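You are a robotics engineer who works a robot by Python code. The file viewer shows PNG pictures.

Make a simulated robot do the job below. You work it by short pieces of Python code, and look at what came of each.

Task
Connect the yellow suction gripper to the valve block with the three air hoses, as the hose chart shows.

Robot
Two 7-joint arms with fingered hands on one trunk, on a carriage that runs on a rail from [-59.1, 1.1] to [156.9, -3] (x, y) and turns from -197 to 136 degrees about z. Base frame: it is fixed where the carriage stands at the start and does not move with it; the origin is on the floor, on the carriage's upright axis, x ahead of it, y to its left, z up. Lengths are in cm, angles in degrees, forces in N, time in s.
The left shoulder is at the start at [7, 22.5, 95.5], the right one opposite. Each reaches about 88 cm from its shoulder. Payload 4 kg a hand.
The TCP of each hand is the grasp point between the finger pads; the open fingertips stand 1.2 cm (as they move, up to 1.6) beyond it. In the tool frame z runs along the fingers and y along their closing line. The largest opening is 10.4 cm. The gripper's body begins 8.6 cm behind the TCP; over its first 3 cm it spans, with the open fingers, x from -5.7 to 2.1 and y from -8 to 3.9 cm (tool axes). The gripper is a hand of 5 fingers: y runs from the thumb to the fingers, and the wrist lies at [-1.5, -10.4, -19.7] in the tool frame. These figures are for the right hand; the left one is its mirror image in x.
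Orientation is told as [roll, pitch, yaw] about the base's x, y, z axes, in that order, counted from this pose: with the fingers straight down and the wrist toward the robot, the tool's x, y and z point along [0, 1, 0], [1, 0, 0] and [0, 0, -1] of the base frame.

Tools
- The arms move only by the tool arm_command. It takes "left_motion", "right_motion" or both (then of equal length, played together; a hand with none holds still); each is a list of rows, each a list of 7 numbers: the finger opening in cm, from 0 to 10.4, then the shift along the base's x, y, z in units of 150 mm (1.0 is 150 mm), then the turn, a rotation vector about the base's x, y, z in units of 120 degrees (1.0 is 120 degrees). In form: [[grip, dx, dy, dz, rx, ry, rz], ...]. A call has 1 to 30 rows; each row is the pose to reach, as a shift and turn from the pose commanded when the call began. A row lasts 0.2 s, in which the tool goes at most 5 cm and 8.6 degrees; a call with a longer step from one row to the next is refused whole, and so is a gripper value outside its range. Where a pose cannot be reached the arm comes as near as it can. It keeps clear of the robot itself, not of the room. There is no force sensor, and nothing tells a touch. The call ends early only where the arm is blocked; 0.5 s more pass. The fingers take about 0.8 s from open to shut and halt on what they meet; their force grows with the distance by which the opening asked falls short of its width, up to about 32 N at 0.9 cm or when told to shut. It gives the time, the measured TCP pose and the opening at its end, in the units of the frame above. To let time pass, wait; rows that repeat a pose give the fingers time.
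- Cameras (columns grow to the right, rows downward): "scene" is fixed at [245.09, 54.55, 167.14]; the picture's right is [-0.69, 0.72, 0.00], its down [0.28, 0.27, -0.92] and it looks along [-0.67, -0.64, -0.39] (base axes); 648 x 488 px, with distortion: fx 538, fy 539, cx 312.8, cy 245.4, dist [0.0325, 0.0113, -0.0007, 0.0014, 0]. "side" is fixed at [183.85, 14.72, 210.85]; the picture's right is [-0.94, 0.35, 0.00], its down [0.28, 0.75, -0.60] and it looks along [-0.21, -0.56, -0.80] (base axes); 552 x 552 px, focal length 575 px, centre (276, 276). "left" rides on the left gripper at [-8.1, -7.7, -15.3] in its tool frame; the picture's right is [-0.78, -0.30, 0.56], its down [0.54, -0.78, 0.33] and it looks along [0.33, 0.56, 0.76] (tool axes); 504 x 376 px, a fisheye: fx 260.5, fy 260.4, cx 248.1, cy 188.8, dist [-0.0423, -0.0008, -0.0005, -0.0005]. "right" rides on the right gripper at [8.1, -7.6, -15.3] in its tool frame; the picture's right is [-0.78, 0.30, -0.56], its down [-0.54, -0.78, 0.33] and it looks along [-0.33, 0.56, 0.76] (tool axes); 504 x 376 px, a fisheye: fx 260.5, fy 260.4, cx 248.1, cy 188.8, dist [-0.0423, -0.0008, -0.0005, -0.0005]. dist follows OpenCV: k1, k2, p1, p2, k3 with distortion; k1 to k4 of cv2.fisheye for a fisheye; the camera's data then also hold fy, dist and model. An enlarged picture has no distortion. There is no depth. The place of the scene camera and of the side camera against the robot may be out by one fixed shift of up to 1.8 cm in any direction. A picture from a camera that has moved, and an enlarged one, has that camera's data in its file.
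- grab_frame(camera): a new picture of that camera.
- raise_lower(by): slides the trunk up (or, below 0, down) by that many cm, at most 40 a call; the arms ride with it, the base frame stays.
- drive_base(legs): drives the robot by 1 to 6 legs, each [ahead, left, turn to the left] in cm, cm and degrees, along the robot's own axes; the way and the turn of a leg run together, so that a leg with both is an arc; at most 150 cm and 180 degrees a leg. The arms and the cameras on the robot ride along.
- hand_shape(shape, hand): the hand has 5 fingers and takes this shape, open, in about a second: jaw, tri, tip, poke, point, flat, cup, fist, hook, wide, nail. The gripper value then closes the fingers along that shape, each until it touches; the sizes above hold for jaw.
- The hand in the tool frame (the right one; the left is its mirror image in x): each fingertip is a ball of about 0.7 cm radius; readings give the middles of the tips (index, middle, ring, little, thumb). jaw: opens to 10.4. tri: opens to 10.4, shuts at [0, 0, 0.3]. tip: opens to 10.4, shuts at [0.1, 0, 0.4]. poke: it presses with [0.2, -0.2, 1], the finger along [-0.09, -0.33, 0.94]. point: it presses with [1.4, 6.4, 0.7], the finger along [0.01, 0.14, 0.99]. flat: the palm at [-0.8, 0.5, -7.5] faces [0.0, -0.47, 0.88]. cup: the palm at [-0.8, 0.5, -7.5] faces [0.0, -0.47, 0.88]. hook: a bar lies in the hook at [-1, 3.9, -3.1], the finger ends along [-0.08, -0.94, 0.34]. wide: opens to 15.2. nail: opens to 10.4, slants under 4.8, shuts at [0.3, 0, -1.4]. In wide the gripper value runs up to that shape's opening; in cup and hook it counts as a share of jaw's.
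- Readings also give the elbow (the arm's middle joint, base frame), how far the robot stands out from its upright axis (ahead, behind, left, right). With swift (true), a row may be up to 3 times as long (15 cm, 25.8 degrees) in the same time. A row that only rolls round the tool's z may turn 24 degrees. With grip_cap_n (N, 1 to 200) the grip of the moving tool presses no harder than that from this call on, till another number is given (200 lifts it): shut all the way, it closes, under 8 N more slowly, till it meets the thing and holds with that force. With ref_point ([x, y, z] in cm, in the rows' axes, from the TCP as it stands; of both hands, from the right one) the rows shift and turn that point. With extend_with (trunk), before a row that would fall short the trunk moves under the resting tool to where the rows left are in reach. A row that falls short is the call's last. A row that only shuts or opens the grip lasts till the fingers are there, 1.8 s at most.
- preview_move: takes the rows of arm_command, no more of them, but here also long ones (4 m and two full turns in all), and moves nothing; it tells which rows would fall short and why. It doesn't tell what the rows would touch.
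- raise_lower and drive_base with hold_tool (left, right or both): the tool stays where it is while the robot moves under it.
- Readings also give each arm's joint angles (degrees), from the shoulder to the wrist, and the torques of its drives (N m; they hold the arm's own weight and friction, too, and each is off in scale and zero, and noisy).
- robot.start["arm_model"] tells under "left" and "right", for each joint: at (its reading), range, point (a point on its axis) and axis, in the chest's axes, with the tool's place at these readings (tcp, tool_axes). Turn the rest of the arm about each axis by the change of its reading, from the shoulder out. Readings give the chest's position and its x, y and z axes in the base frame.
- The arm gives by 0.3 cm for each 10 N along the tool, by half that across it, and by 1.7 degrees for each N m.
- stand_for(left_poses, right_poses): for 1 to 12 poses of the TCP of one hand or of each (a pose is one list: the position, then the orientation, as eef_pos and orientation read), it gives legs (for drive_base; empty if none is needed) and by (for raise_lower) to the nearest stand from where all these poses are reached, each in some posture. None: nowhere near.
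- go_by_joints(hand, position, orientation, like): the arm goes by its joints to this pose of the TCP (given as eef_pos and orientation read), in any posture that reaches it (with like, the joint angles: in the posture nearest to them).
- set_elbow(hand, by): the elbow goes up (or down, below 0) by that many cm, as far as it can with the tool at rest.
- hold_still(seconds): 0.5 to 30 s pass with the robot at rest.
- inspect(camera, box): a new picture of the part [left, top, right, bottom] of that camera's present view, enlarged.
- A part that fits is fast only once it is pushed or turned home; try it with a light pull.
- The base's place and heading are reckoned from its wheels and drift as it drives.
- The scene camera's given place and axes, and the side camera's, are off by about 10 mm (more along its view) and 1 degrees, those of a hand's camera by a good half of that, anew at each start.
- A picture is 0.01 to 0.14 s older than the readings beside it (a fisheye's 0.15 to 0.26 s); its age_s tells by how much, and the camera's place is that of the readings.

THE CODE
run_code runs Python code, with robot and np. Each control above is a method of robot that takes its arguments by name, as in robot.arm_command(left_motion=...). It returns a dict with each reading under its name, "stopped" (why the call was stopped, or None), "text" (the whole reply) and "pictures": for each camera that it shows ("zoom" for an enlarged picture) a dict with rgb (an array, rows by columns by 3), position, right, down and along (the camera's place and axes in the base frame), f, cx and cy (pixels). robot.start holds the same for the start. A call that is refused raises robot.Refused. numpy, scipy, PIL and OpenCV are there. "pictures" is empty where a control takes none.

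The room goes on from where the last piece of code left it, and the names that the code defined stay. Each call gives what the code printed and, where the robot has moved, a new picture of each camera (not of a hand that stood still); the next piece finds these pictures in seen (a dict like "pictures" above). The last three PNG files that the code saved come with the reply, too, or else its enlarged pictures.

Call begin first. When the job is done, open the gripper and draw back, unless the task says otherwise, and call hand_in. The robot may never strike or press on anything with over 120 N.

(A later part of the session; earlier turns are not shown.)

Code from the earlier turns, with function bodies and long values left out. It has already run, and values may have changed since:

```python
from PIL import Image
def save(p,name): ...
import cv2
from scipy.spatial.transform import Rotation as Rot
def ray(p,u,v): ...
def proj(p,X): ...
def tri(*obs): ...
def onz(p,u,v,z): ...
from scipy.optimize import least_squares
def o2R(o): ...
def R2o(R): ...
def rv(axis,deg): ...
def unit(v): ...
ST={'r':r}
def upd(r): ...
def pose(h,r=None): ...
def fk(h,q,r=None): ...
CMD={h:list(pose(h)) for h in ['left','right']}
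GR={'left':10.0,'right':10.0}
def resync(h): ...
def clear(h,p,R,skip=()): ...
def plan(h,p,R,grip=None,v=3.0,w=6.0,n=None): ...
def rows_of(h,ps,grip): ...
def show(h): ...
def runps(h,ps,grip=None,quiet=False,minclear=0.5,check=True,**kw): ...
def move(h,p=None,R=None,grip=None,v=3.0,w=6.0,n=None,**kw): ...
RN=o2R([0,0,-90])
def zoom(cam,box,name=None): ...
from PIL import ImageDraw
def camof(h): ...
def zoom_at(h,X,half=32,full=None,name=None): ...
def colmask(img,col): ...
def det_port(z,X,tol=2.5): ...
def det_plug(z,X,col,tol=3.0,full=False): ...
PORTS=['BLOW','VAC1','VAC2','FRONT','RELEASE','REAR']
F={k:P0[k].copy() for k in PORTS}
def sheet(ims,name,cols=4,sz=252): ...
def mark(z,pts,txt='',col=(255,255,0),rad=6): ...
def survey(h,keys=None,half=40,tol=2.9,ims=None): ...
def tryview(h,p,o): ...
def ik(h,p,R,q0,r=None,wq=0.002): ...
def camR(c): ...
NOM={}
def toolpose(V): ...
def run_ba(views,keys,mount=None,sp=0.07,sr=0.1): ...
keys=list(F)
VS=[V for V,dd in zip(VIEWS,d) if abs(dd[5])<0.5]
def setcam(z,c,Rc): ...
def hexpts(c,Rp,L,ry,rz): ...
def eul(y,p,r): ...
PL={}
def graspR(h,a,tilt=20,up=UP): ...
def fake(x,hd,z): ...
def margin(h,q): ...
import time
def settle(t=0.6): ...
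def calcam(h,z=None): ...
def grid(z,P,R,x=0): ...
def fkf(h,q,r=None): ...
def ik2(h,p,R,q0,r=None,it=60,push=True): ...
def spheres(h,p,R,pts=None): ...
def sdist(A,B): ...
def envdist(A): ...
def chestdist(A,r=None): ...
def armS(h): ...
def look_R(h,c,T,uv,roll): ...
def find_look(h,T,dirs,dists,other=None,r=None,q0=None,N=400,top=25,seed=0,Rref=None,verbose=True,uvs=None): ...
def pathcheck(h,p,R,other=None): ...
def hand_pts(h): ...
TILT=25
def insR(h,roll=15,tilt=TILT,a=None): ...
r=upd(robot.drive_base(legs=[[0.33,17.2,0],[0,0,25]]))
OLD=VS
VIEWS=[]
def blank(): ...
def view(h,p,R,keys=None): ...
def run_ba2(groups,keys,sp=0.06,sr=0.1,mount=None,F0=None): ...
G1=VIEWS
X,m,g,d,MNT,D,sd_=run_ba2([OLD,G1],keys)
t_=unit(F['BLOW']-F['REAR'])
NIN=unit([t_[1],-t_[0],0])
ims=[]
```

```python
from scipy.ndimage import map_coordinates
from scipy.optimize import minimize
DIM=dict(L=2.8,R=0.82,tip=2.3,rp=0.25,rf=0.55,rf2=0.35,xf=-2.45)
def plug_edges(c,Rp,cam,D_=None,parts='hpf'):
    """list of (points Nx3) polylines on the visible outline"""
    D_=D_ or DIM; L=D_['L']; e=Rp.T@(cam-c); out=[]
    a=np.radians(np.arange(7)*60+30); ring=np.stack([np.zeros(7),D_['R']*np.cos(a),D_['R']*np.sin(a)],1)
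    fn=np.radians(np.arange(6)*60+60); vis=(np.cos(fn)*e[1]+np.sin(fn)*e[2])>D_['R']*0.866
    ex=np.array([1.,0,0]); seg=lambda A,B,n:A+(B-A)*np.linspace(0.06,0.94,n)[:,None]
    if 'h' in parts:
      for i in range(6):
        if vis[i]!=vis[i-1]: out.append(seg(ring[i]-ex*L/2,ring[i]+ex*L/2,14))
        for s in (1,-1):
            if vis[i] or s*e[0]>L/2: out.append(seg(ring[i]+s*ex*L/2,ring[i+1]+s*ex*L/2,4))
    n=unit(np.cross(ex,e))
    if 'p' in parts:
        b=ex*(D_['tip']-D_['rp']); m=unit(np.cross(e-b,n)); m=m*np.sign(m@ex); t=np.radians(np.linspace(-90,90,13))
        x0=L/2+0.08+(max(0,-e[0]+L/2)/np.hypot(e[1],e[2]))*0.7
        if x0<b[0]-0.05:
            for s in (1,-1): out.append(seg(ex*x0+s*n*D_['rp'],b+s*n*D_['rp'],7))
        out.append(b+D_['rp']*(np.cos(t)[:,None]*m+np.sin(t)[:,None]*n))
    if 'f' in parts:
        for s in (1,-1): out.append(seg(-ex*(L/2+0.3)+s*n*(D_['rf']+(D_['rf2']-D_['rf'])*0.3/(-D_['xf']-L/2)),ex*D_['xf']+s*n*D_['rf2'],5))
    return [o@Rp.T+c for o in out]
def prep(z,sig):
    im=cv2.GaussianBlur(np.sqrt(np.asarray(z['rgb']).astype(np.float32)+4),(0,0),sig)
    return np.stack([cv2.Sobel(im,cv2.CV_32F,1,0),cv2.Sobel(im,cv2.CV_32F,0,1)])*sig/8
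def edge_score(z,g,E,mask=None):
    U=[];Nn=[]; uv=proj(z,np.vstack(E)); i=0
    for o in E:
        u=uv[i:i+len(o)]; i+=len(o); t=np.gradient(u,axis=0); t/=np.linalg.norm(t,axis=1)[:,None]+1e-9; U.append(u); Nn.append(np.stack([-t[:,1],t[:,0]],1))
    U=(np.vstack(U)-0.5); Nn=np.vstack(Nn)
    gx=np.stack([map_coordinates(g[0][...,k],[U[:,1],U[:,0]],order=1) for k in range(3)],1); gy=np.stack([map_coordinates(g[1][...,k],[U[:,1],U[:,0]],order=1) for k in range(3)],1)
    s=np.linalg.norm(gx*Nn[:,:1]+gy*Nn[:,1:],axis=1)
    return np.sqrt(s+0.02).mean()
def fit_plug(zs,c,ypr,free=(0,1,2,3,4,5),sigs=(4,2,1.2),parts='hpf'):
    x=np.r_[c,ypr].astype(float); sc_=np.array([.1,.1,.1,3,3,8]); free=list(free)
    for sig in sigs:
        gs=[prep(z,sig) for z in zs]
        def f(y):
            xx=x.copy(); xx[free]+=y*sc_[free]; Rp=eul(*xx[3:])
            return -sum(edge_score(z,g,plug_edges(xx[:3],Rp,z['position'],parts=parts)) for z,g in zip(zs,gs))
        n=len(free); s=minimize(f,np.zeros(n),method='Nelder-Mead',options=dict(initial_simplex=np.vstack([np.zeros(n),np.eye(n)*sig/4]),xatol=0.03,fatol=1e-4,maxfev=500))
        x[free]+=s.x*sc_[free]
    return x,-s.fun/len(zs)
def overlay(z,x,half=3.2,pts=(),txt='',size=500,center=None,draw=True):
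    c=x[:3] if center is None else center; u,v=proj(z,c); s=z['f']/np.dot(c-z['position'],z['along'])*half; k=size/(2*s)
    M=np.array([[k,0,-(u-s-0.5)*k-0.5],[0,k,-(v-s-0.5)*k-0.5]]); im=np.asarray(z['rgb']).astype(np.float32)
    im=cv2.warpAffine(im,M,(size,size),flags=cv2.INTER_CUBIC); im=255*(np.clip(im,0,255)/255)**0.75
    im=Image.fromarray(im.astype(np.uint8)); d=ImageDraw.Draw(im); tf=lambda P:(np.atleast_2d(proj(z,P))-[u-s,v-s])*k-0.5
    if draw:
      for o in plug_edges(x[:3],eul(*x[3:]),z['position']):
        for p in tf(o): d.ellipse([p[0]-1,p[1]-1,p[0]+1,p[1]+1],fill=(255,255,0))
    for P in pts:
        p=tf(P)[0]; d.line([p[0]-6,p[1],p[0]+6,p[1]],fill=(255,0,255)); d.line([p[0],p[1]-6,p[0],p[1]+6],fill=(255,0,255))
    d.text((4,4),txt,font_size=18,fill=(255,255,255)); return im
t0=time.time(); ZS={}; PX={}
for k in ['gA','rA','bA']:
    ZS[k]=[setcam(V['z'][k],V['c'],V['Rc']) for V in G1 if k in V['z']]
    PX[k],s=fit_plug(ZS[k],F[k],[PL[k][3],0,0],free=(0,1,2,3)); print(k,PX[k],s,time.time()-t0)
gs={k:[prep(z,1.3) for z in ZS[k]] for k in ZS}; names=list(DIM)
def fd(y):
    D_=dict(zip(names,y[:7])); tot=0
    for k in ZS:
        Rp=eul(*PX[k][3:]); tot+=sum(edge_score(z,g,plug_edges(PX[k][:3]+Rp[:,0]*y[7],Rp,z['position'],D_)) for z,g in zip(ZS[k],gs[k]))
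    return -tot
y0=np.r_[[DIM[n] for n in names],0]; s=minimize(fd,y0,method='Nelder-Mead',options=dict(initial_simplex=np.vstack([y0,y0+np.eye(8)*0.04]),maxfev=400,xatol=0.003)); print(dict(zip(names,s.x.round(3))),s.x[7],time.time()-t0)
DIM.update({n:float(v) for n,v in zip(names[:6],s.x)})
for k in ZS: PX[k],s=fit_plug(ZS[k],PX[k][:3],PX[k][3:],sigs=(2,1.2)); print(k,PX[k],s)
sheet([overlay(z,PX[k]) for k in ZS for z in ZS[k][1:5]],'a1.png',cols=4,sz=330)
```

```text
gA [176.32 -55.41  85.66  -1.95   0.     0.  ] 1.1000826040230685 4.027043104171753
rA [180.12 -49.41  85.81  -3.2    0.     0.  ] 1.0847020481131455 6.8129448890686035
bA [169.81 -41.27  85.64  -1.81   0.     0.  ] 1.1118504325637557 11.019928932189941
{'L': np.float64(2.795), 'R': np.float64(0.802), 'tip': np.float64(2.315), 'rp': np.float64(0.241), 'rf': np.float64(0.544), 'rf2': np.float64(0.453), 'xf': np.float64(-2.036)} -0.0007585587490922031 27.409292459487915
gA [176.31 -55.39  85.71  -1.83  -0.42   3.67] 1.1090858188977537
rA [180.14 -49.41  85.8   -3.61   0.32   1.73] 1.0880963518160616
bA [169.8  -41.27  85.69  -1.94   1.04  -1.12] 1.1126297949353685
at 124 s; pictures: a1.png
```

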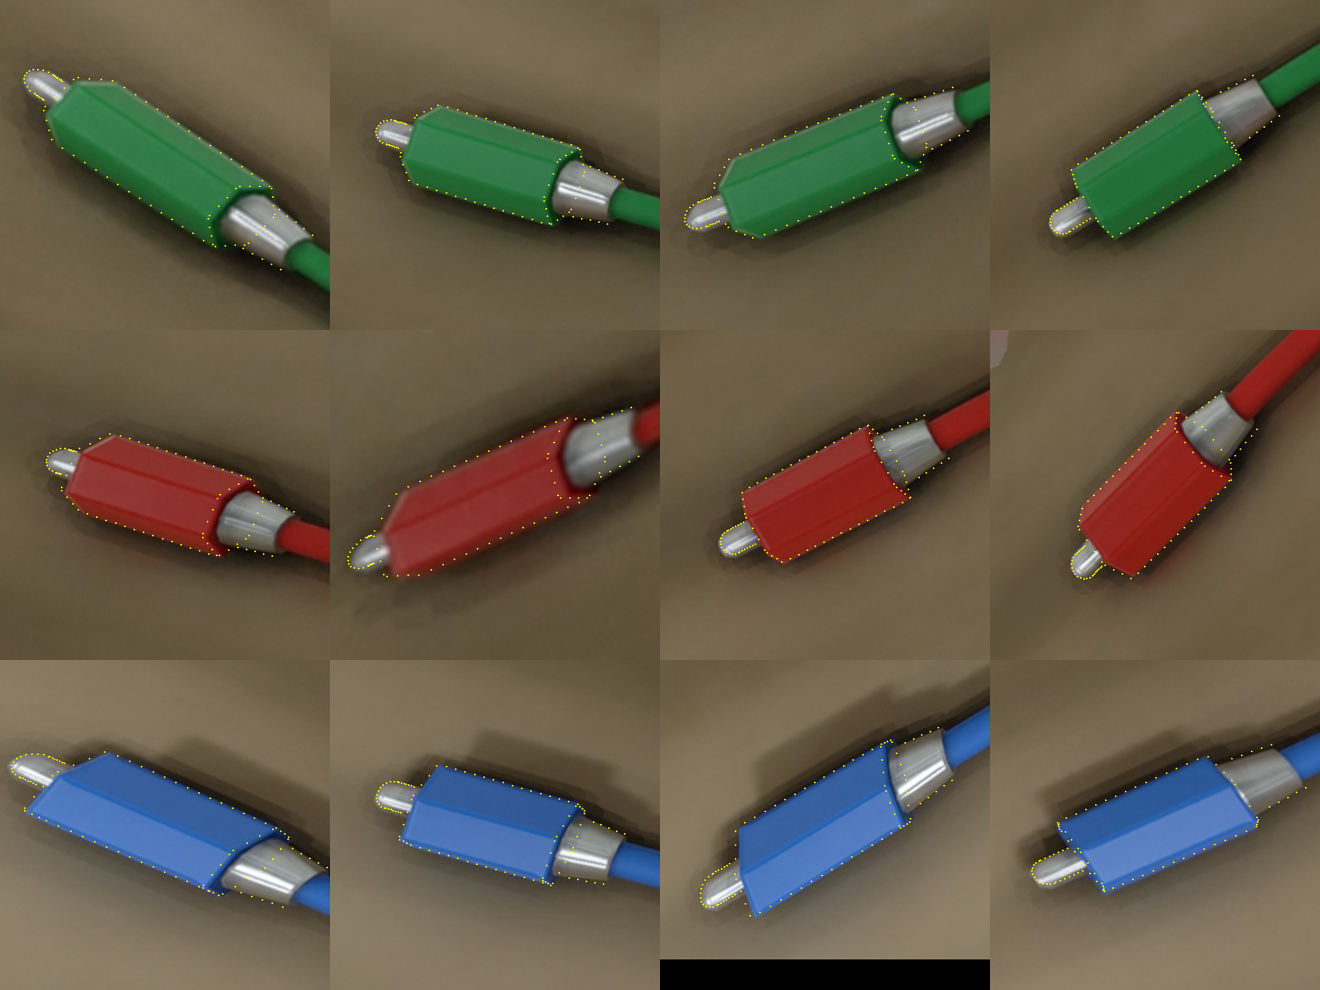

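```python
DIM.update(L=2.8,R=0.8,tip=2.3,rp=0.24,rf=0.53,rf2=0.38,xf=-2.35)
def pinch(h): return np.array([0.055 if h=='right' else -0.055,-0.09,0.37])
def grasp_pose(h,x,back=0.2,dz=0.13):
    a=eul(x[3],0,0)[:,0]; R=graspR(h,rv([0,0,1],-2 if h=='right' else 2)@a,TILT)
    return x[:3]-a*back+[0,0,dz]-R@pinch(h),R
xg=PX['gA'].copy(); xg[2]=85.75
pg,Rg=grasp_pose('right',xg); print(pg,R2o(Rg))
print('contact line vs plug axis',np.degrees(np.arcsin(unit(Rg@[0.17,2.86,0.05])@eul(xg[3],0,0)[:,0])))
q,e,pts=ik2('right',pg,Rg,ST['r']['right_joint angles'],push=False); So=spheres('right',pg,Rg,pts); So2=spheres('right',pg+[0,0,8],Rg,pts+[0,0,4]); print(q,e)
L=find_look('left',xg[:3],(-5,30,20,45),(20,30),other=np.vstack([So,So2]),N=800)
print(pathcheck('left',L[0][1],L[0][2]))
```

```text
[175.9  -55.46  86.19] [ 25.     0.   -93.83]
contact line vs plug axis 1.5054868376524504
[ 25.9   14.29 -60.76  75.15 -10.56 -54.44 105.08] 5.933579620561421e-06
7 4
look [178.71 -40.92  92.24] [ 65.84  27.01 102.72] uv [407. 291.] cam [198.12 -44.41  94.8 ] q [ 45.  29. -75.  62. 115. -80. 146.] [ 4.16  7.35 11.6  25.75]
look [183.01 -45.16  93.61] [54.31 24.66 81.64] uv [380. 281.] cam [199.94 -53.97  99.17] q [ 63.  14. -99.  37. 122. -92. 133.] [ 5.77  6.7   9.45 16.64]
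[ 4.16 22.37 10.72]
at 124 s; pictures: none, as the robot has not moved
```

```python
L=find_look('left',xg[:3],(0,45,20,40),(26,40),other=np.vstack([So,So2]),N=1500)
print(pathcheck('left',L[0][1],L[0][2]), np.degrees(Rot.from_matrix(L[0][2]@CMD['left'][1].T).magnitude()))
```

```text
324 24
look [199.15 -53.55  95.16] [  13.49  -21.76 -120.98] uv [408.  90.] cam [195.25 -36.63 104.85] q [ 57.  43. -93.  69.  -6.  10.  60.] [ 7.43 15.27 15.62 49.25]
look [201.56 -49.91  95.93] [  -9.35  -13.63 -110.62] uv [392. 121.] cam [200.29 -36.78 110.81] q [  73.   42. -117.   62.   -1.   26.   87.] [ 8.95 19.72 15.99 29.57]
[ 7.43 24.03 15.08] 49.970620015538714
at 124 s; pictures: none, as the robot has not moved
```

```python
move('left',[196,-50,99],None); move('left',L[0][1],L[0][2])
print(pathcheck('right',pg+[0,0,10],Rg))
move('right',[158,-48,100],graspR('right',[1,0,0],15),grip=3.2)
move('right',pg+[0,0,8],Rg)
move('right',pg+[0,0,1.5],Rg,v=2); settle()
def tips(h):
    P,R=pose(h); t=ST['r'][h+'_fingertips']; return P+R@t[0],P+R@t[4]
def shot(h,X,half=32):
    cl=calcam(h); z=zoom_at(h,X,half,cl)
    return None if z is None else calcam(h,z)
def withtips(z,x,h,**kw):
    return overlay(z,x,pts=tips(h),**kw)
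zl=shot('left',xg[:3]+[0,0,1]); zr=shot('right',xg[:3]+[0,0,0.5],40); print(tips('right'))
sheet([withtips(z,PX['gA'],'right',half=4) for z in (zl,zr)],'a1.png',cols=2,sz=600)
```

```text
left pos [195.99 -50.27  98.97] ori [0.1, 0.2, -75.2] gap 1.54 | d [-0.01 -0.27 -0.03] [ 0.22 -0.05 -0.2 ] q [71.3, 41.7, -102.5, 91.0, 37.3, -43.8, 66.1] elb [206.83, -13.52, 132.23]
left pos [199.21 -53.64  95.25] ori [13.5, -21.5, -121.0] gap 1.54 | d [ 0.06 -0.09  0.09] [ 0.22 -0.15 -0.01] q [61.3, 42.2, -100.5, 69.0, 12.4, 10.6, 45.5] elb [206.39, -11.45, 128.17]
[ 3.54 17.02  7.89]
right pos [157.96 -48.04 100.09] ori [15.1, 0.1, -90.1] gap 3.24 | d [-0.04 -0.04  0.09] [ 0.1 -0.1 -0.1] q [19.7, 46.2, -59.8, 127.5, 1.5, -81.9, 98.1] elb [119.51, -37.03, 118.29]
right pos [175.84 -55.47  94.15] ori [24.9, -0.3, -94.1] gap 3.24 | d [-0.06 -0.01 -0.04] [-0.29  0.12 -0.27] q [29.6, 18.6, -60.7, 89.9, -3.8, -67.1, 101.2] elb [135.39, -38.28, 112.82]
right pos [175.84 -55.46  87.65] ori [24.9, -0.3, -94.0] gap 3.24 | d [-0.06  0.   -0.04] [-0.29  0.12 -0.17] q [27.3, 15.6, -62.3, 78.3, -8.9, -57.3, 105.4] elb [136.64, -36.52, 111.81]
(array([175.83, -57.81,  87.28]), array([176.13, -53.  ,  87.34]))
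at 134 s; pictures: scene, right, left, side, a1.png
```

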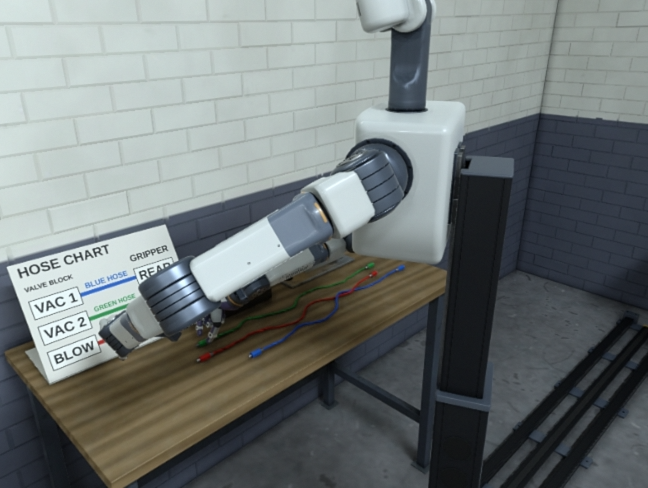

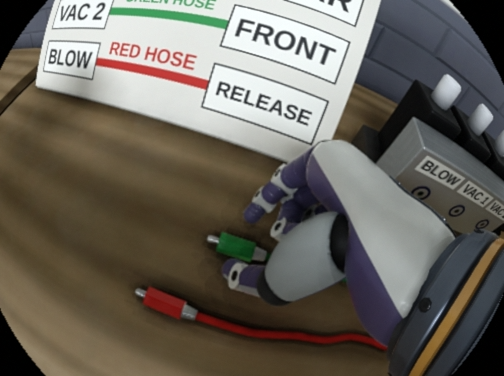

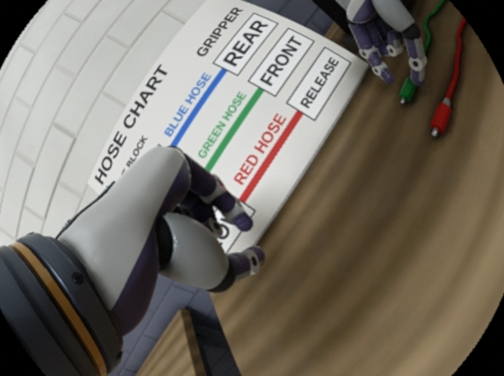

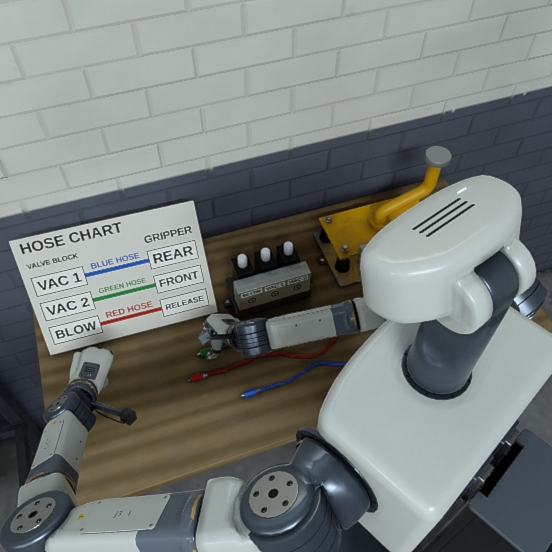

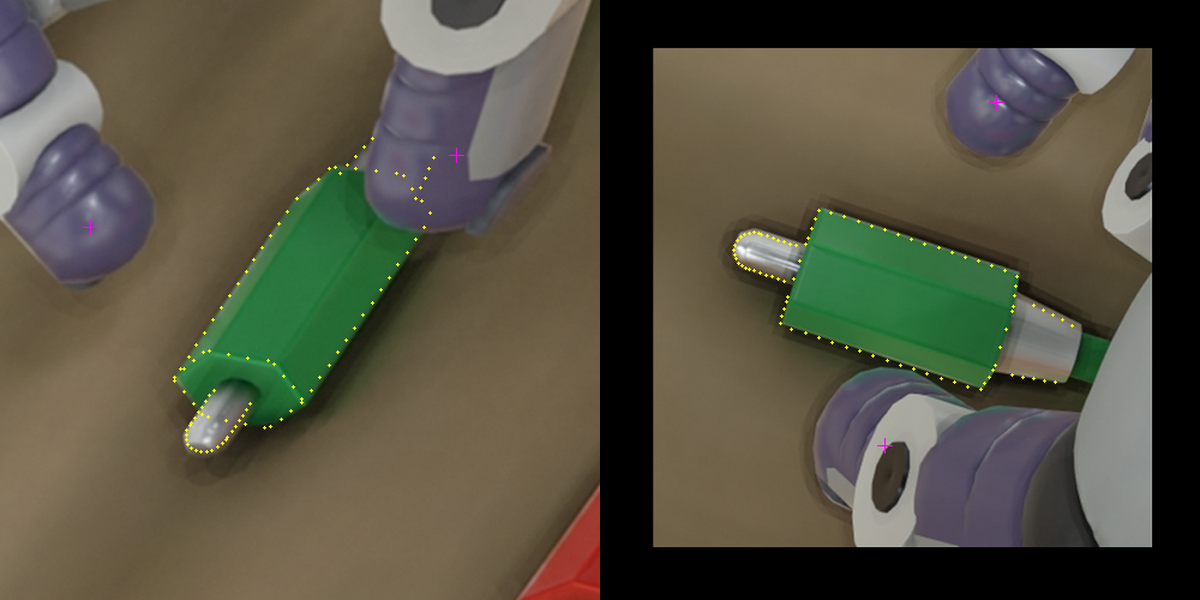

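```python
move('right',pg+[0.08,0,0.06],Rg,n=3,check=False); settle(); print(tips('right'))
def grip(h,g,cap=None):
    GR[h]=g; kw={} if cap is None else {'grip_cap_n':cap}
    r=upd(robot.arm_command(**{h+'_motion':[[g,0,0,0,0,0,0]]},**kw)); print('grip',r[h+'_finger_gap'],r[h+'_fingertips'][0],r[h+'_fingertips'][4],r['stopped']); return r
grip('right',2.0); print(tips('right'))
grip('right',0,6); settle()
zl=shot('left',xg[:3]); zr=shot('right',xg[:3],40); ims=[withtips(z,PX['gA'],'right',half=3.4) for z in (zl,zr)]
grip('right',0,200); settle(); show('right'); print(tips('right'))
zl=shot('left',xg[:3]); zr=shot('right',xg[:3],40); ims+=[withtips(z,PX['gA'],'right',half=3.4) for z in (zl,zr)]
sheet(ims,'a1.png',cols=2,sz=500)
```

```text
right pos [176.02 -55.44  86.3 ] ori [25.0, -0.3, -94.0] gap 3.26 | d [0.04 0.02 0.05] [-0.3   0.02 -0.17] q [26.9, 14.5, -62.2, 75.3, -10.1, -55.2, 106.2] elb [137.09, -36.17, 111.72]
(array([175.99, -57.75,  85.88]), array([176.31, -53.13,  86.  ]))
grip 1.69 [0.03, 1.23, 0.21] [0.0, -1.28, 0.17] None
(array([176.02, -56.65,  86.14]), array([176.15, -54.14,  86.15]))
grip 1.96 [0.08, 1.13, 0.3] [0.1, -1.35, 0.26] None
grip 1.49 [0.09, 1.15, 0.33] [0.1, -1.35, 0.26] None
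right pos [175.94 -55.42  86.36] ori [25.0, -0.4, -94.1] gap 1.48 | d [-0.04  0.04  0.11] [-0.4   0.03 -0.27] q [26.9, 14.6, -62.2, 75.4, -10.2, -55.3, 106.2] elb [137.09, -36.17, 111.72]
(array([176.08, -56.58,  86.11]), array([176.24, -54.09,  86.16]))
at 140 s; pictures: scene, right, side, a1.png
```

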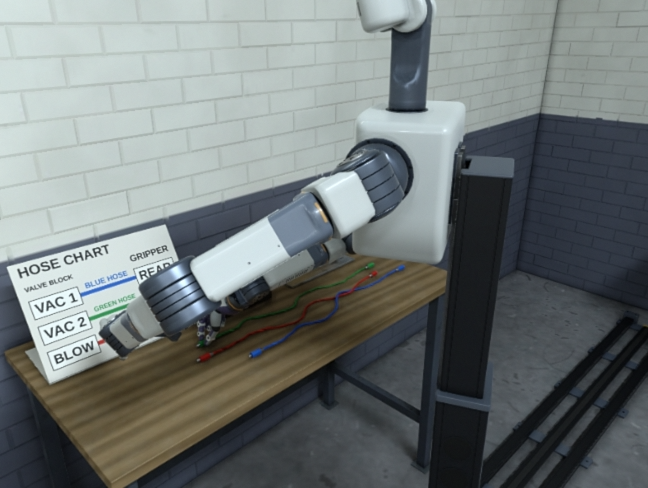

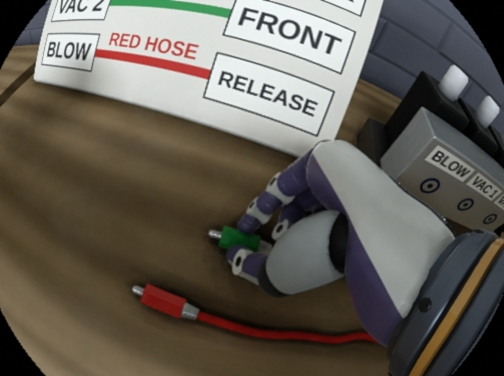

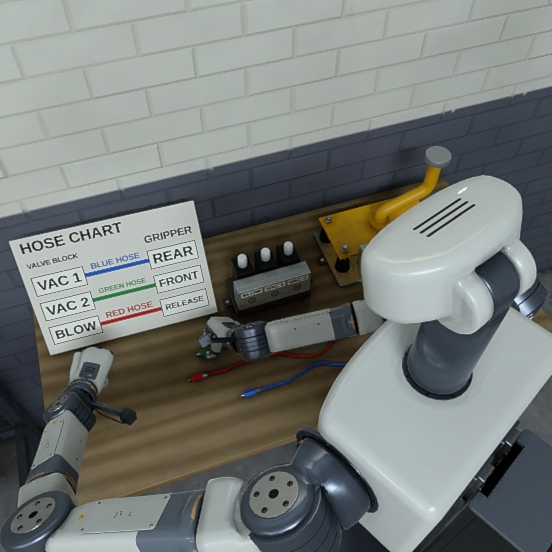

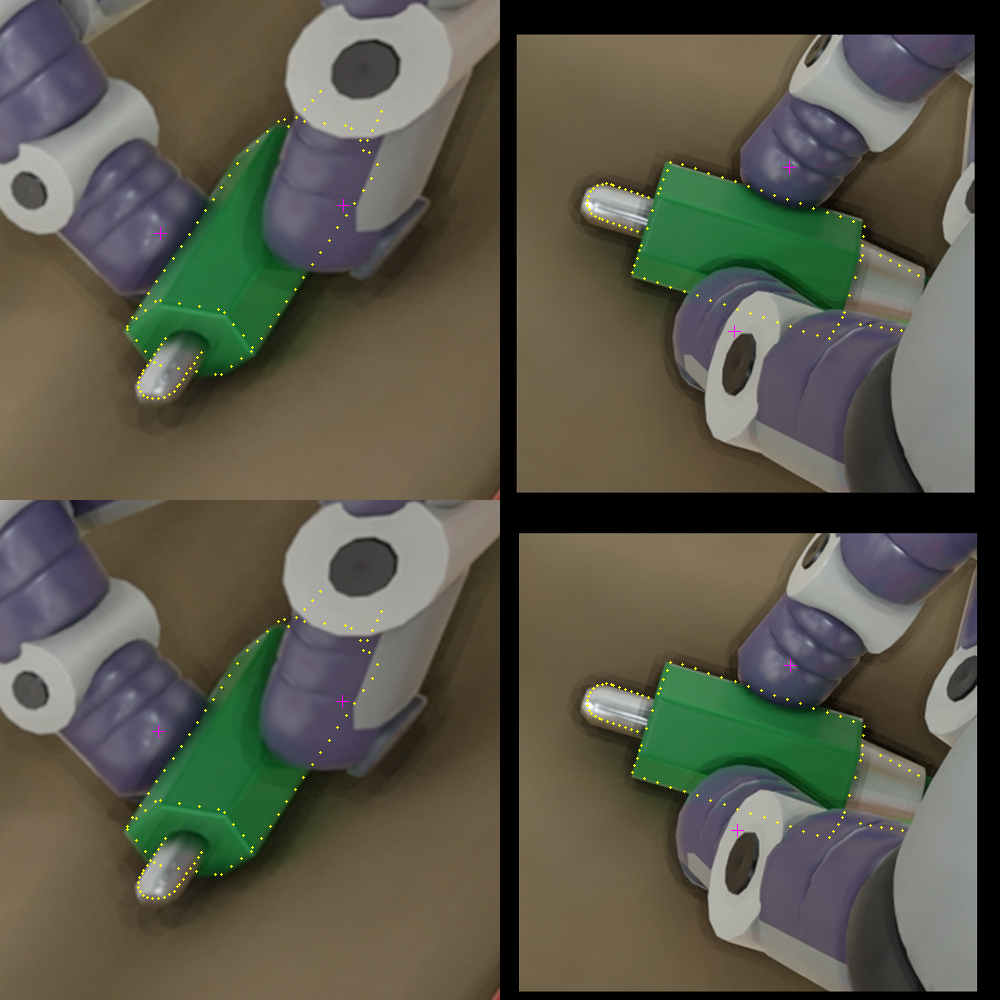

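```python
grip('right',3.0); settle(); print(ST['r']['right_fingertips'],tips('right'),ST['r']['right_joint torques'])
move('right',CMD['right'][0]+[0,0,-0.3],None,n=2,check=False); settle(); print(ST['r']['right_fingertips'],tips('right'),ST['r']['right_joint torques'])
zl=shot('left',xg[:3]); zr=shot('right',xg[:3],40); ims=[withtips(z,PX['gA'],'right',half=3.4) for z in (zl,zr)]
grip('right',0,6); settle();print(ST['r']['right_fingertips'],tips('right'),ST['r']['right_joint torques'])
grip('right',0,200); settle(); show('right'); print(ST['r']['right_fingertips'],tips('right'),ST['r']['right_joint torques'])
zl=shot('left',xg[:3]); zr=shot('right',xg[:3],40); ims+=[withtips(z,PX['gA'],'right',half=3.4) for z in (zl,zr)]
sheet(ims,'a1.png',cols=2,sz=500)
```

```text
grip 2.88 [-0.03, 2.27, 0.38] [0.05, -2.33, 0.27] None
[[-0.03, 2.27, 0.38], [-0.96, -0.42, -4.69], [-2.57, -0.67, -5.49], [-3.55, -0.73, -6.15], [0.05, -2.33, 0.27]] (array([175.93, -57.69,  85.98]), array([176.29, -53.11,  86.1 ])) [10.77, -0.68, 2.36, 4.34, -0.34, 0.05, -0.09]
right pos [175.96 -55.38  86.31] ori [24.9, -0.1, -93.9] gap 3.04 | d [-0.02  0.08  0.36] [-0.09  0.11 -0.07] q [26.9, 14.5, -62.2, 75.1, -10.1, -54.9, 106.2] elb [137.19, -35.88, 111.83]
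[[-0.08, 2.11, 0.24], [-0.96, -0.42, -4.69], [-2.57, -0.67, -5.49], [-3.55, -0.73, -6.15], [-0.09, -2.27, 0.35]] (array([175.96, -57.55,  86.  ]), array([176.29, -53.18,  85.89])) [8.77, 0.26, 2.17, 2.47, -0.13, -0.09, -0.17]
grip 1.07 [0.1, 1.0, 0.36] [0.2, -1.61, 0.26] None
[[0.18, 1.04, 0.43], [-0.92, -0.29, -5.6], [-2.53, -0.6, -6.3], [-3.63, -0.62, -6.83], [0.2, -1.61, 0.26]] (array([176.28, -56.29,  85.9 ]), array([176.4 , -53.64,  86.06])) [9.8, 0.81, 2.52, 2.2, -0.45, -0.31, -0.14]
grip 1.17 [0.18, 1.04, 0.43] [0.2, -1.61, 0.26] None
right pos [176.   -55.22  86.21] ori [25.2, 0.0, -93.8] gap 1.17 | d [0.02 0.24 0.26] [-0.01 -0.2   0.03] q [26.8, 14.5, -62.1, 75.2, -9.9, -54.7, 106.2] elb [137.12, -35.84, 111.84]
[[0.18, 1.04, 0.43], [-0.95, -0.36, -5.12], [-2.47, -0.6, -5.78], [-3.67, -0.82, -6.53], [0.2, -1.61, 0.26]] (array([176.28, -56.28,  85.9 ]), array([176.4 , -53.63,  86.06])) [10.14, 0.88, 2.75, 2.33, -0.46, -0.33, -0.19]
at 147 s; pictures: scene, right, side, a1.png
```

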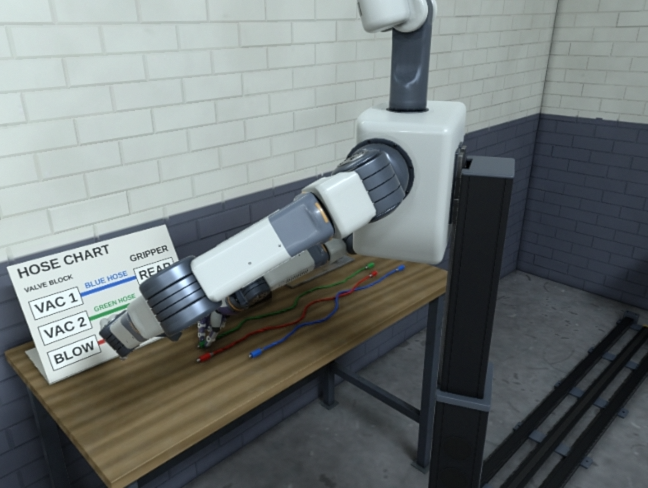

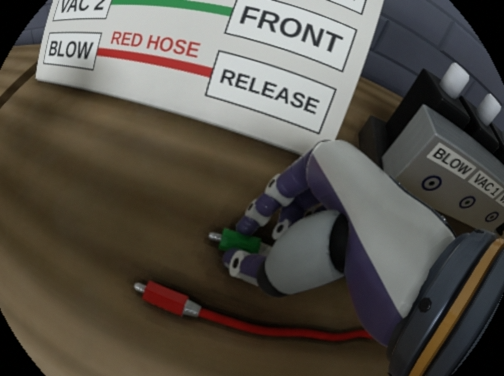

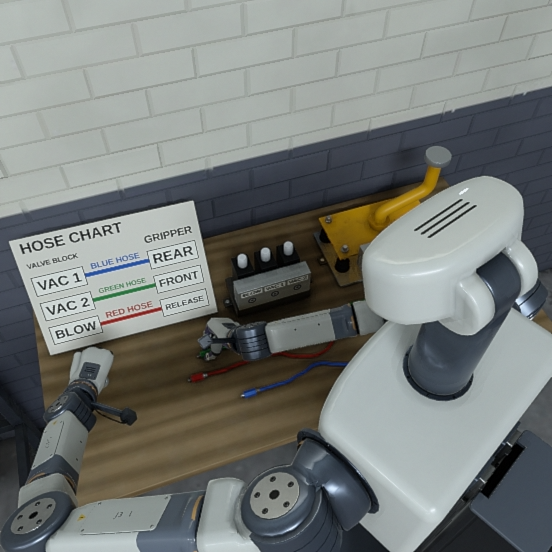

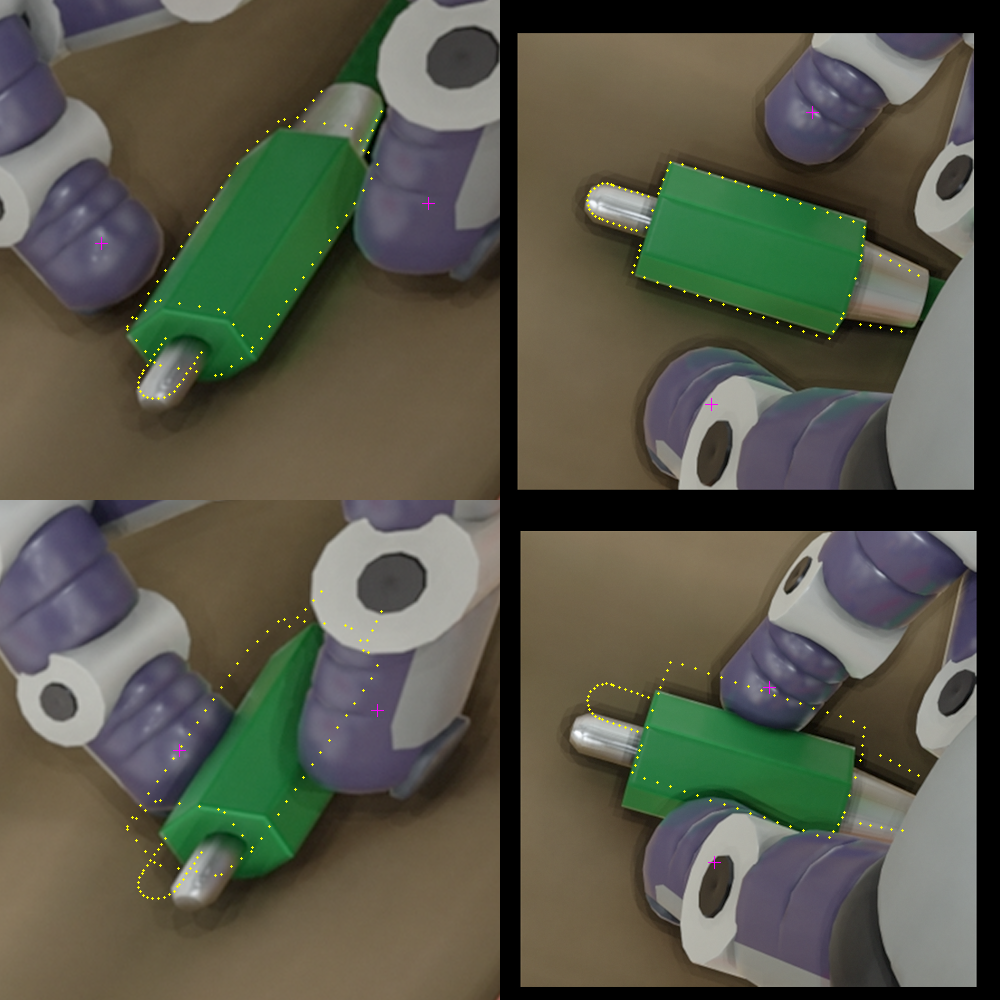

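```python
move('right',CMD['right'][0]+[0,0,0.6],None,n=2,check=False)
move('right',CMD['right'][0]+[-0.5,0,3.0],None,n=5,check=False); settle(1)
print(ST['r']['right_fingertips'],tips('right'))
ti,tt=tips('right'); c0=(ti+tt)/2+[0,0,-0.3]
zl=shot('left',c0); zr=shot('right',c0,40)
x,s=fit_plug([zl,zr],c0,[-2,0,0],sigs=(7,4,2,1.2)); print(x,s)
sheet([withtips(z,x,'right',half=3.4) for z in (zl,zr)],'a1.png',cols=2,sz=600)
```

```text
right pos [176.07 -55.45  86.66] ori [25.0, -0.1, -93.9] gap 1.12 | d [0.09 0.01 0.11] [-0.1   0.01 -0.07] q [26.8, 14.7, -62.0, 75.9, -9.8, -55.4, 105.8] elb [137.02, -36.38, 111.95]
right pos [175.42 -55.52  89.38] ori [25.0, -0.1, -93.9] gap 0.01 | d [-0.06 -0.06 -0.17] [-0.1   0.01 -0.07] q [27.7, 17.3, -61.9, 82.5, -7.2, -60.0, 104.2] elb [135.92, -36.93, 111.97]
[[0.47, -1.48, -0.41], [-0.85, -0.11, -5.37], [-2.41, -0.74, -6.3], [-3.66, -0.67, -6.93], [-0.63, 1.03, -0.53]] (array([175.8 , -54.05,  89.94]), array([174.59, -56.48,  89.59]))
[174.84 -55.08  89.93   0.81  15.64 -10.92] 0.5100310575191891
at 150 s; pictures: scene, right, side, a1.png
```

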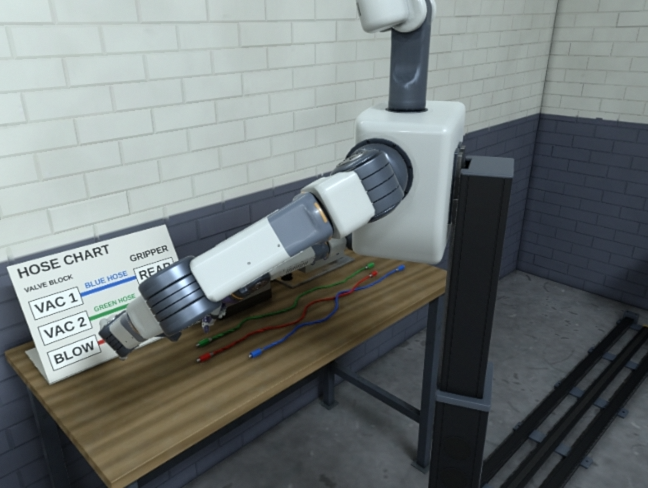

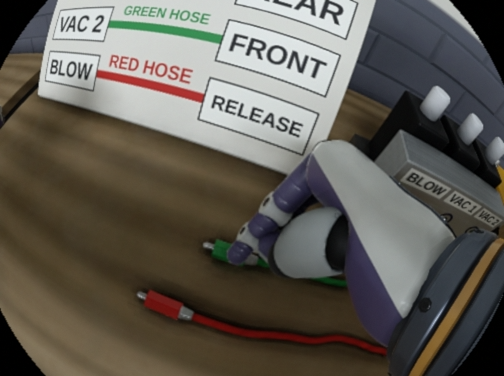

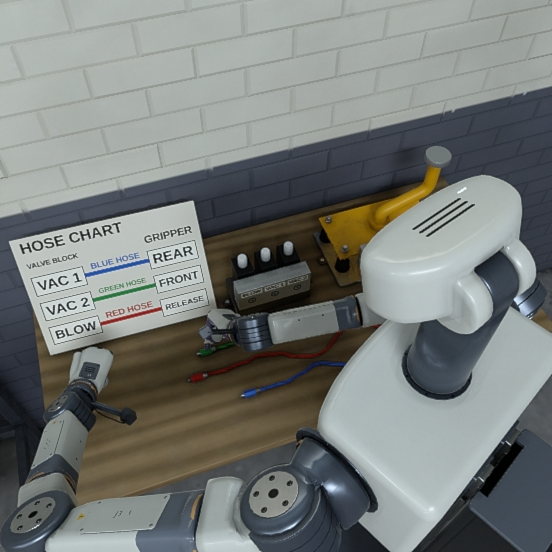

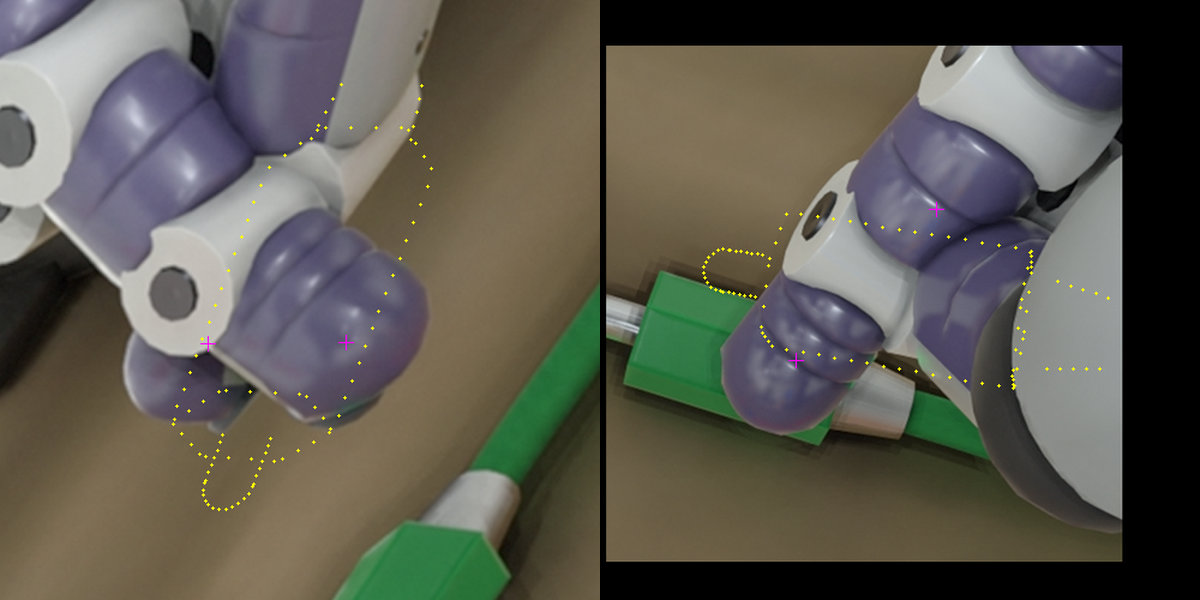

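```python
move('right',CMD['right'][0]+[0,0,2.0],None,n=2,check=False)
grip('right',3.0)
r=upd(robot.hand_shape(shape='nail',hand='right'))
for g_ in [4.0,3.0,2.5,2.0,1.4,2.5]:
    grip('right',g_); settle(0.5); print(g_,ST['r']['right_finger_gap'],ST['r']['right_fingertips'])
x0=PX['gA'].copy(); x0[1]+=0.4
zl=shot('left',x0[:3]); zr=shot('right',x0[:3],40)
x,s=fit_plug([zl,zr],x0[:3],x0[3:],sigs=(7,4,2,1.2)); print(x,s)
ti,tt=tips('right'); z2=shot('left',(ti+tt)/2+[0,0,1])
sheet([overlay(z,x,half=3.4) for z in (zl,zr)]+[overlay(z2,x,half=4,center=(ti+tt)/2+[0,0,1],pts=(ti,tt))],'a1.png',cols=3,sz=500)
```

```text
right pos [175.55 -55.46  91.55] ori [25.0, -0.1, -93.9] gap 0.01 | d [ 0.07  0.   -0.  ] [-0.1   0.01 -0.07] q [28.1, 18.1, -61.0, 86.2, -5.8, -63.0, 102.6] elb [135.28, -37.38, 112.42]
grip 3.23 [0.04, 2.25, 0.45] [0.05, -2.3, 0.33] None
grip 3.96 [0.18, 2.45, -1.39] [0.07, -2.8, -1.46] None
4.0 4.06 [[0.1, 2.75, -1.43], [-0.9, -0.25, -4.68], [-2.47, -0.7, -5.52], [-3.58, -0.81, -6.24], [0.07, -2.8, -1.46]]
grip 3.02 [0.11, 2.25, -1.42] [0.26, -2.35, -1.45] None
3.0 2.95 [[0.2, 2.17, -1.37], [-0.87, -0.26, -4.67], [-2.47, -0.7, -5.52], [-3.58, -0.81, -6.24], [0.26, -2.35, -1.45]]
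grip 2.51 [0.35, 2.01, -1.41] [0.22, -1.97, -1.46] None
2.5 2.56 [[0.35, 2.01, -1.41], [-0.91, -0.44, -4.71], [-2.53, -0.66, -5.53], [-3.58, -0.81, -6.24], [0.22, -1.97, -1.46]]
grip 1.92 [0.25, 1.64, -1.42] [0.34, -1.61, -1.52] None
2.0 2.02 [[0.33, 1.78, -1.33], [-0.9, -0.43, -4.66], [-2.49, -0.66, -5.55], [-3.59, -0.83, -6.07], [0.36, -1.8, -1.5]]
grip 1.42 [0.25, 1.39, -1.35] [0.21, -1.55, -1.63] None
1.4 1.42 [[0.25, 1.39, -1.35], [-0.94, -0.35, -4.77], [-2.45, -0.68, -5.57], [-3.58, -0.81, -6.25], [0.21, -1.55, -1.63]]
grip 2.49 [0.15, 1.97, -1.4] [0.18, -2.02, -1.52] None
2.5 2.46 [[0.15, 1.97, -1.4], [-0.94, -0.35, -4.77], [-2.45, -0.68, -5.57], [-3.58, -0.81, -6.25], [0.18, -2.02, -1.52]]
[176.3  -55.1   85.51  -3.89   4.03 -15.8 ] 0.5893396307059053
at 163 s; pictures: scene, right, side, a1.png
```

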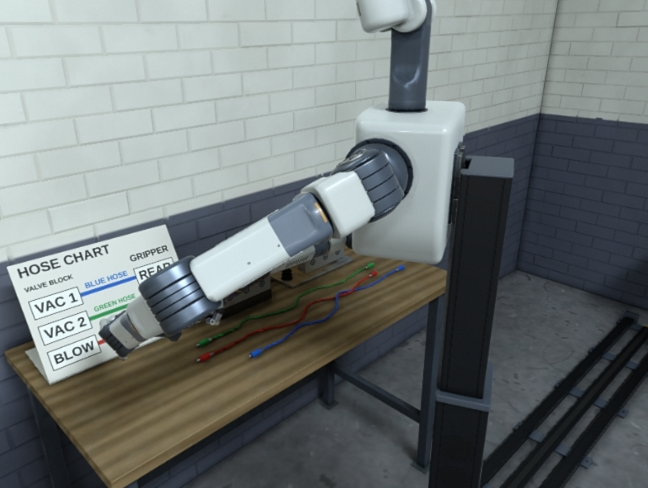

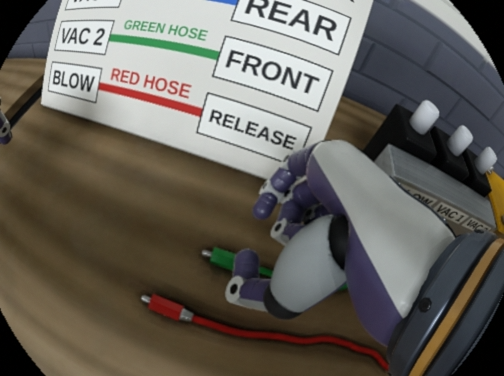

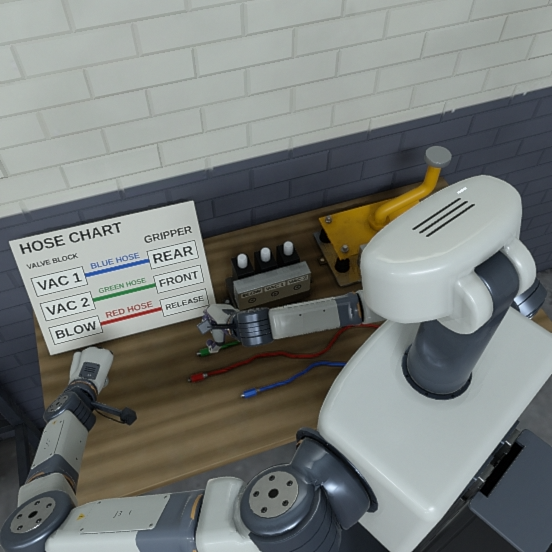

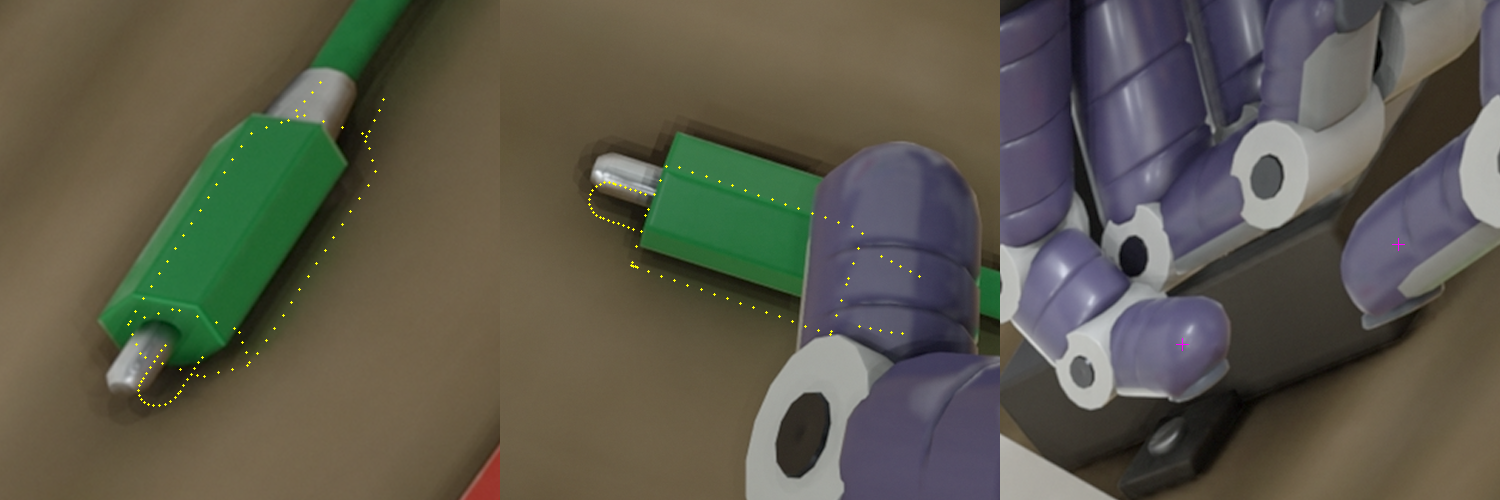

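```python
def colsoft(img,col):
    im=np.asarray(img).astype(np.float32)+3; R_,G_,B_=im[...,0],im[...,1],im[...,2]
    if col=='g': s=(G_/np.maximum(R_,B_)-1.1)/0.25
    if col=='r': s=(R_/np.maximum(G_,B_)-1.5)/0.4
    if col=='b': s=np.minimum((B_/R_-1.45)/0.25,(G_/R_-1.1)/0.12)
    return np.clip(s,0,1)
def coarse_fit(zs,col,c,ypr,free=(0,1,2,3,4),sd=(0.4,0.4,0.4,8,8,0),seed=0):
    rng=np.random.default_rng(seed); ms=[]
    for z in zs:
        m=cv2.resize(colsoft(z['rgb'],col),None,fx=1/3,fy=1/3,interpolation=cv2.INTER_AREA); ms.append(m)
    def sc_(x):
        Q=hexpts(x[:3],eul(x[3],x[4],x[5]+30),2.8,0.8,0.8); tot=0
        for z,m in zip(zs,ms):
            hull=cv2.convexHull(((proj(z,Q)/3-0.5)*16).astype(np.int32)); M=np.zeros(m.shape,np.uint8); cv2.fillConvexPoly(M,hull,255,cv2.LINE_AA,4)
            M=M/255.; A=M.sum()+1e-6; tot+=(M*m).sum()/A
        return tot/len(zs)
    x0=np.r_[c,ypr].astype(float); S=np.zeros(6); S[list(free)]=np.array(sd)[list(free)]; mu=x0.copy(); s_=S.copy()
    for it in range(8):
        C=mu+rng.normal(size=(120,6))*s_; v=np.array([sc_(x)-0.004*np.sum(((x-x0)/np.maximum(S,1e-6))**2) for x in C]); E=C[np.argsort(-v)[:15]]; mu=E.mean(0); s_=E.std(0)*1.1+S*0.02
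    return mu,sc_(mu)
def fit_full(zs,col,c,ypr,free=(0,1,2,3,4,5),sd=(0.4,0.4,0.4,8,8,0),rolls=(0,),parts='hpf'):
    best=None; x,s0=coarse_fit(zs,col,c,ypr,[f for f in free if f<5],sd)
    for ro in rolls:
        for sg in [(4,2,1.2),(2.5,1.2)]:
            y,s=fit_plug(zs,x[:3],[x[3],x[4],x[5]+ro],free,sigs=sg,parts=parts)
            if best is None or s>best[1]: best=(y,s)
    return best
t0=time.time(); x,s=fit_full([zl,zr],'g',x0[:3],x0[3:]); print(x,s,time.time()-t0)
sheet([overlay(z,x,half=3.4) for z in (zl,zr)],'a1.png',cols=2,sz=500)
xg=x.copy()
```

```text
[176.33 -55.45  85.71  -2.29   0.03   0.34] 0.9991431266583715 3.604933500289917
at 163 s; pictures: a1.png
```

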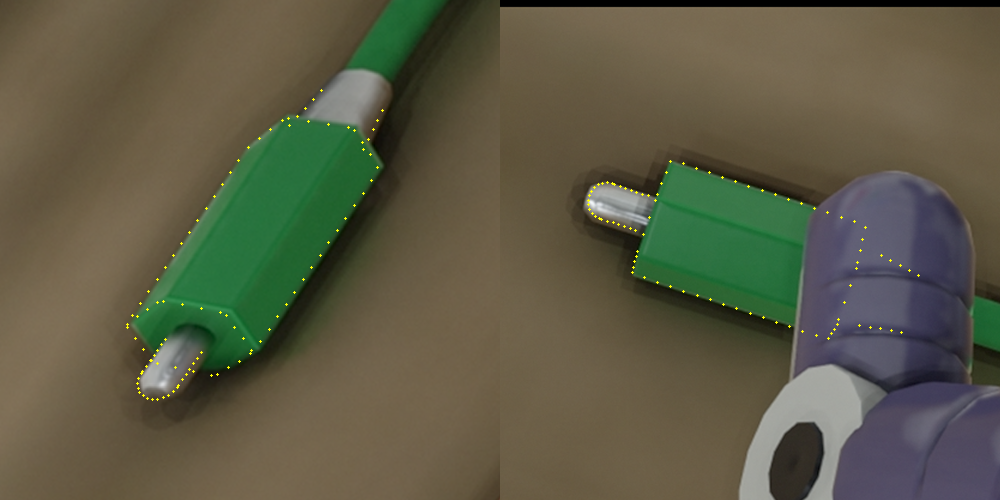

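```python
TILT=10
def pinch(h): return np.array([0.27 if h=='right' else -0.27,-0.03,-1.46])
def grasp_pose(h,x,back=0.35,zc=85.85,tilt=None):
    a=eul(x[3],0,0)[:,0]; R=graspR(h,a,TILT if tilt is None else tilt); c=x[:3]-a*back; c[2]=zc
    return c-R@pinch(h),R
pg,Rg=grasp_pose('right',xg)
move('right',pg+[0,0,4],Rg,grip=2.6,check=False)
for dz in [1.0,0.4,0.2,0.0,-0.15]:
    move('right',pg+[0,0,dz],Rg,v=1.0,check=False,quiet=True); r=settle(0.5)
    print(dz,'d',pose('right')[0]-CMD['right'][0],np.array(tips('right')).ravel(),r['right_joint torques'],r['right_finger_gap'])
zl=shot('left',xg[:3]); zr=shot('right',xg[:3],40)
sheet([withtips(z,xg,'right',half=3.4) for z in (zl,zr)],'a1.png',cols=2,sz=600)
```

```text
right pos [175.93 -55.52  88.36] ori [9.9, 0.0, -92.2] gap 2.57 | d [-0.03 -0.06 -0.01] [0.   0.1  0.09] q [33.6, 10.9, -65.5, 74.4, -2.6, -71.1, 94.6] elb [140.49, -38.38, 113.42]
1.0 d [ 0.03 -0.03  0.08] [175.82 -57.45  86.86 176.06 -53.35  87.01] [13.33, -1.6, 3.29, 4.55, -0.69, 0.05, 0.02] 2.57
0.4 d [ 0.14  0.02 -0.03] [175.93 -57.4   86.15 176.17 -53.3   86.3 ] [13.8, -1.54, 3.14, 4.46, -0.68, 0.08, 0.0] 2.57
0.2 d [ 0.09  0.02 -0.05] [175.88 -57.4   85.93 176.12 -53.3   86.08] [13.31, -2.67, 3.28, 4.78, -0.67, 0.05, -0.01] 2.57
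0.0 d [ 0.02 -0.01  0.08] [175.81 -57.43  85.86 176.05 -53.33  86.01] [13.73, -2.21, 3.1, 4.75, -0.71, 0.04, 0.03] 2.57
-0.15 d [ 0.08 -0.19  0.11] [175.87 -57.62  85.73 176.11 -53.51  85.9 ] [12.64, -1.28, 2.67, 3.43, -0.61, -0.09, -0.03] 2.51
at 169 s; pictures: scene, right, side, a1.png
```

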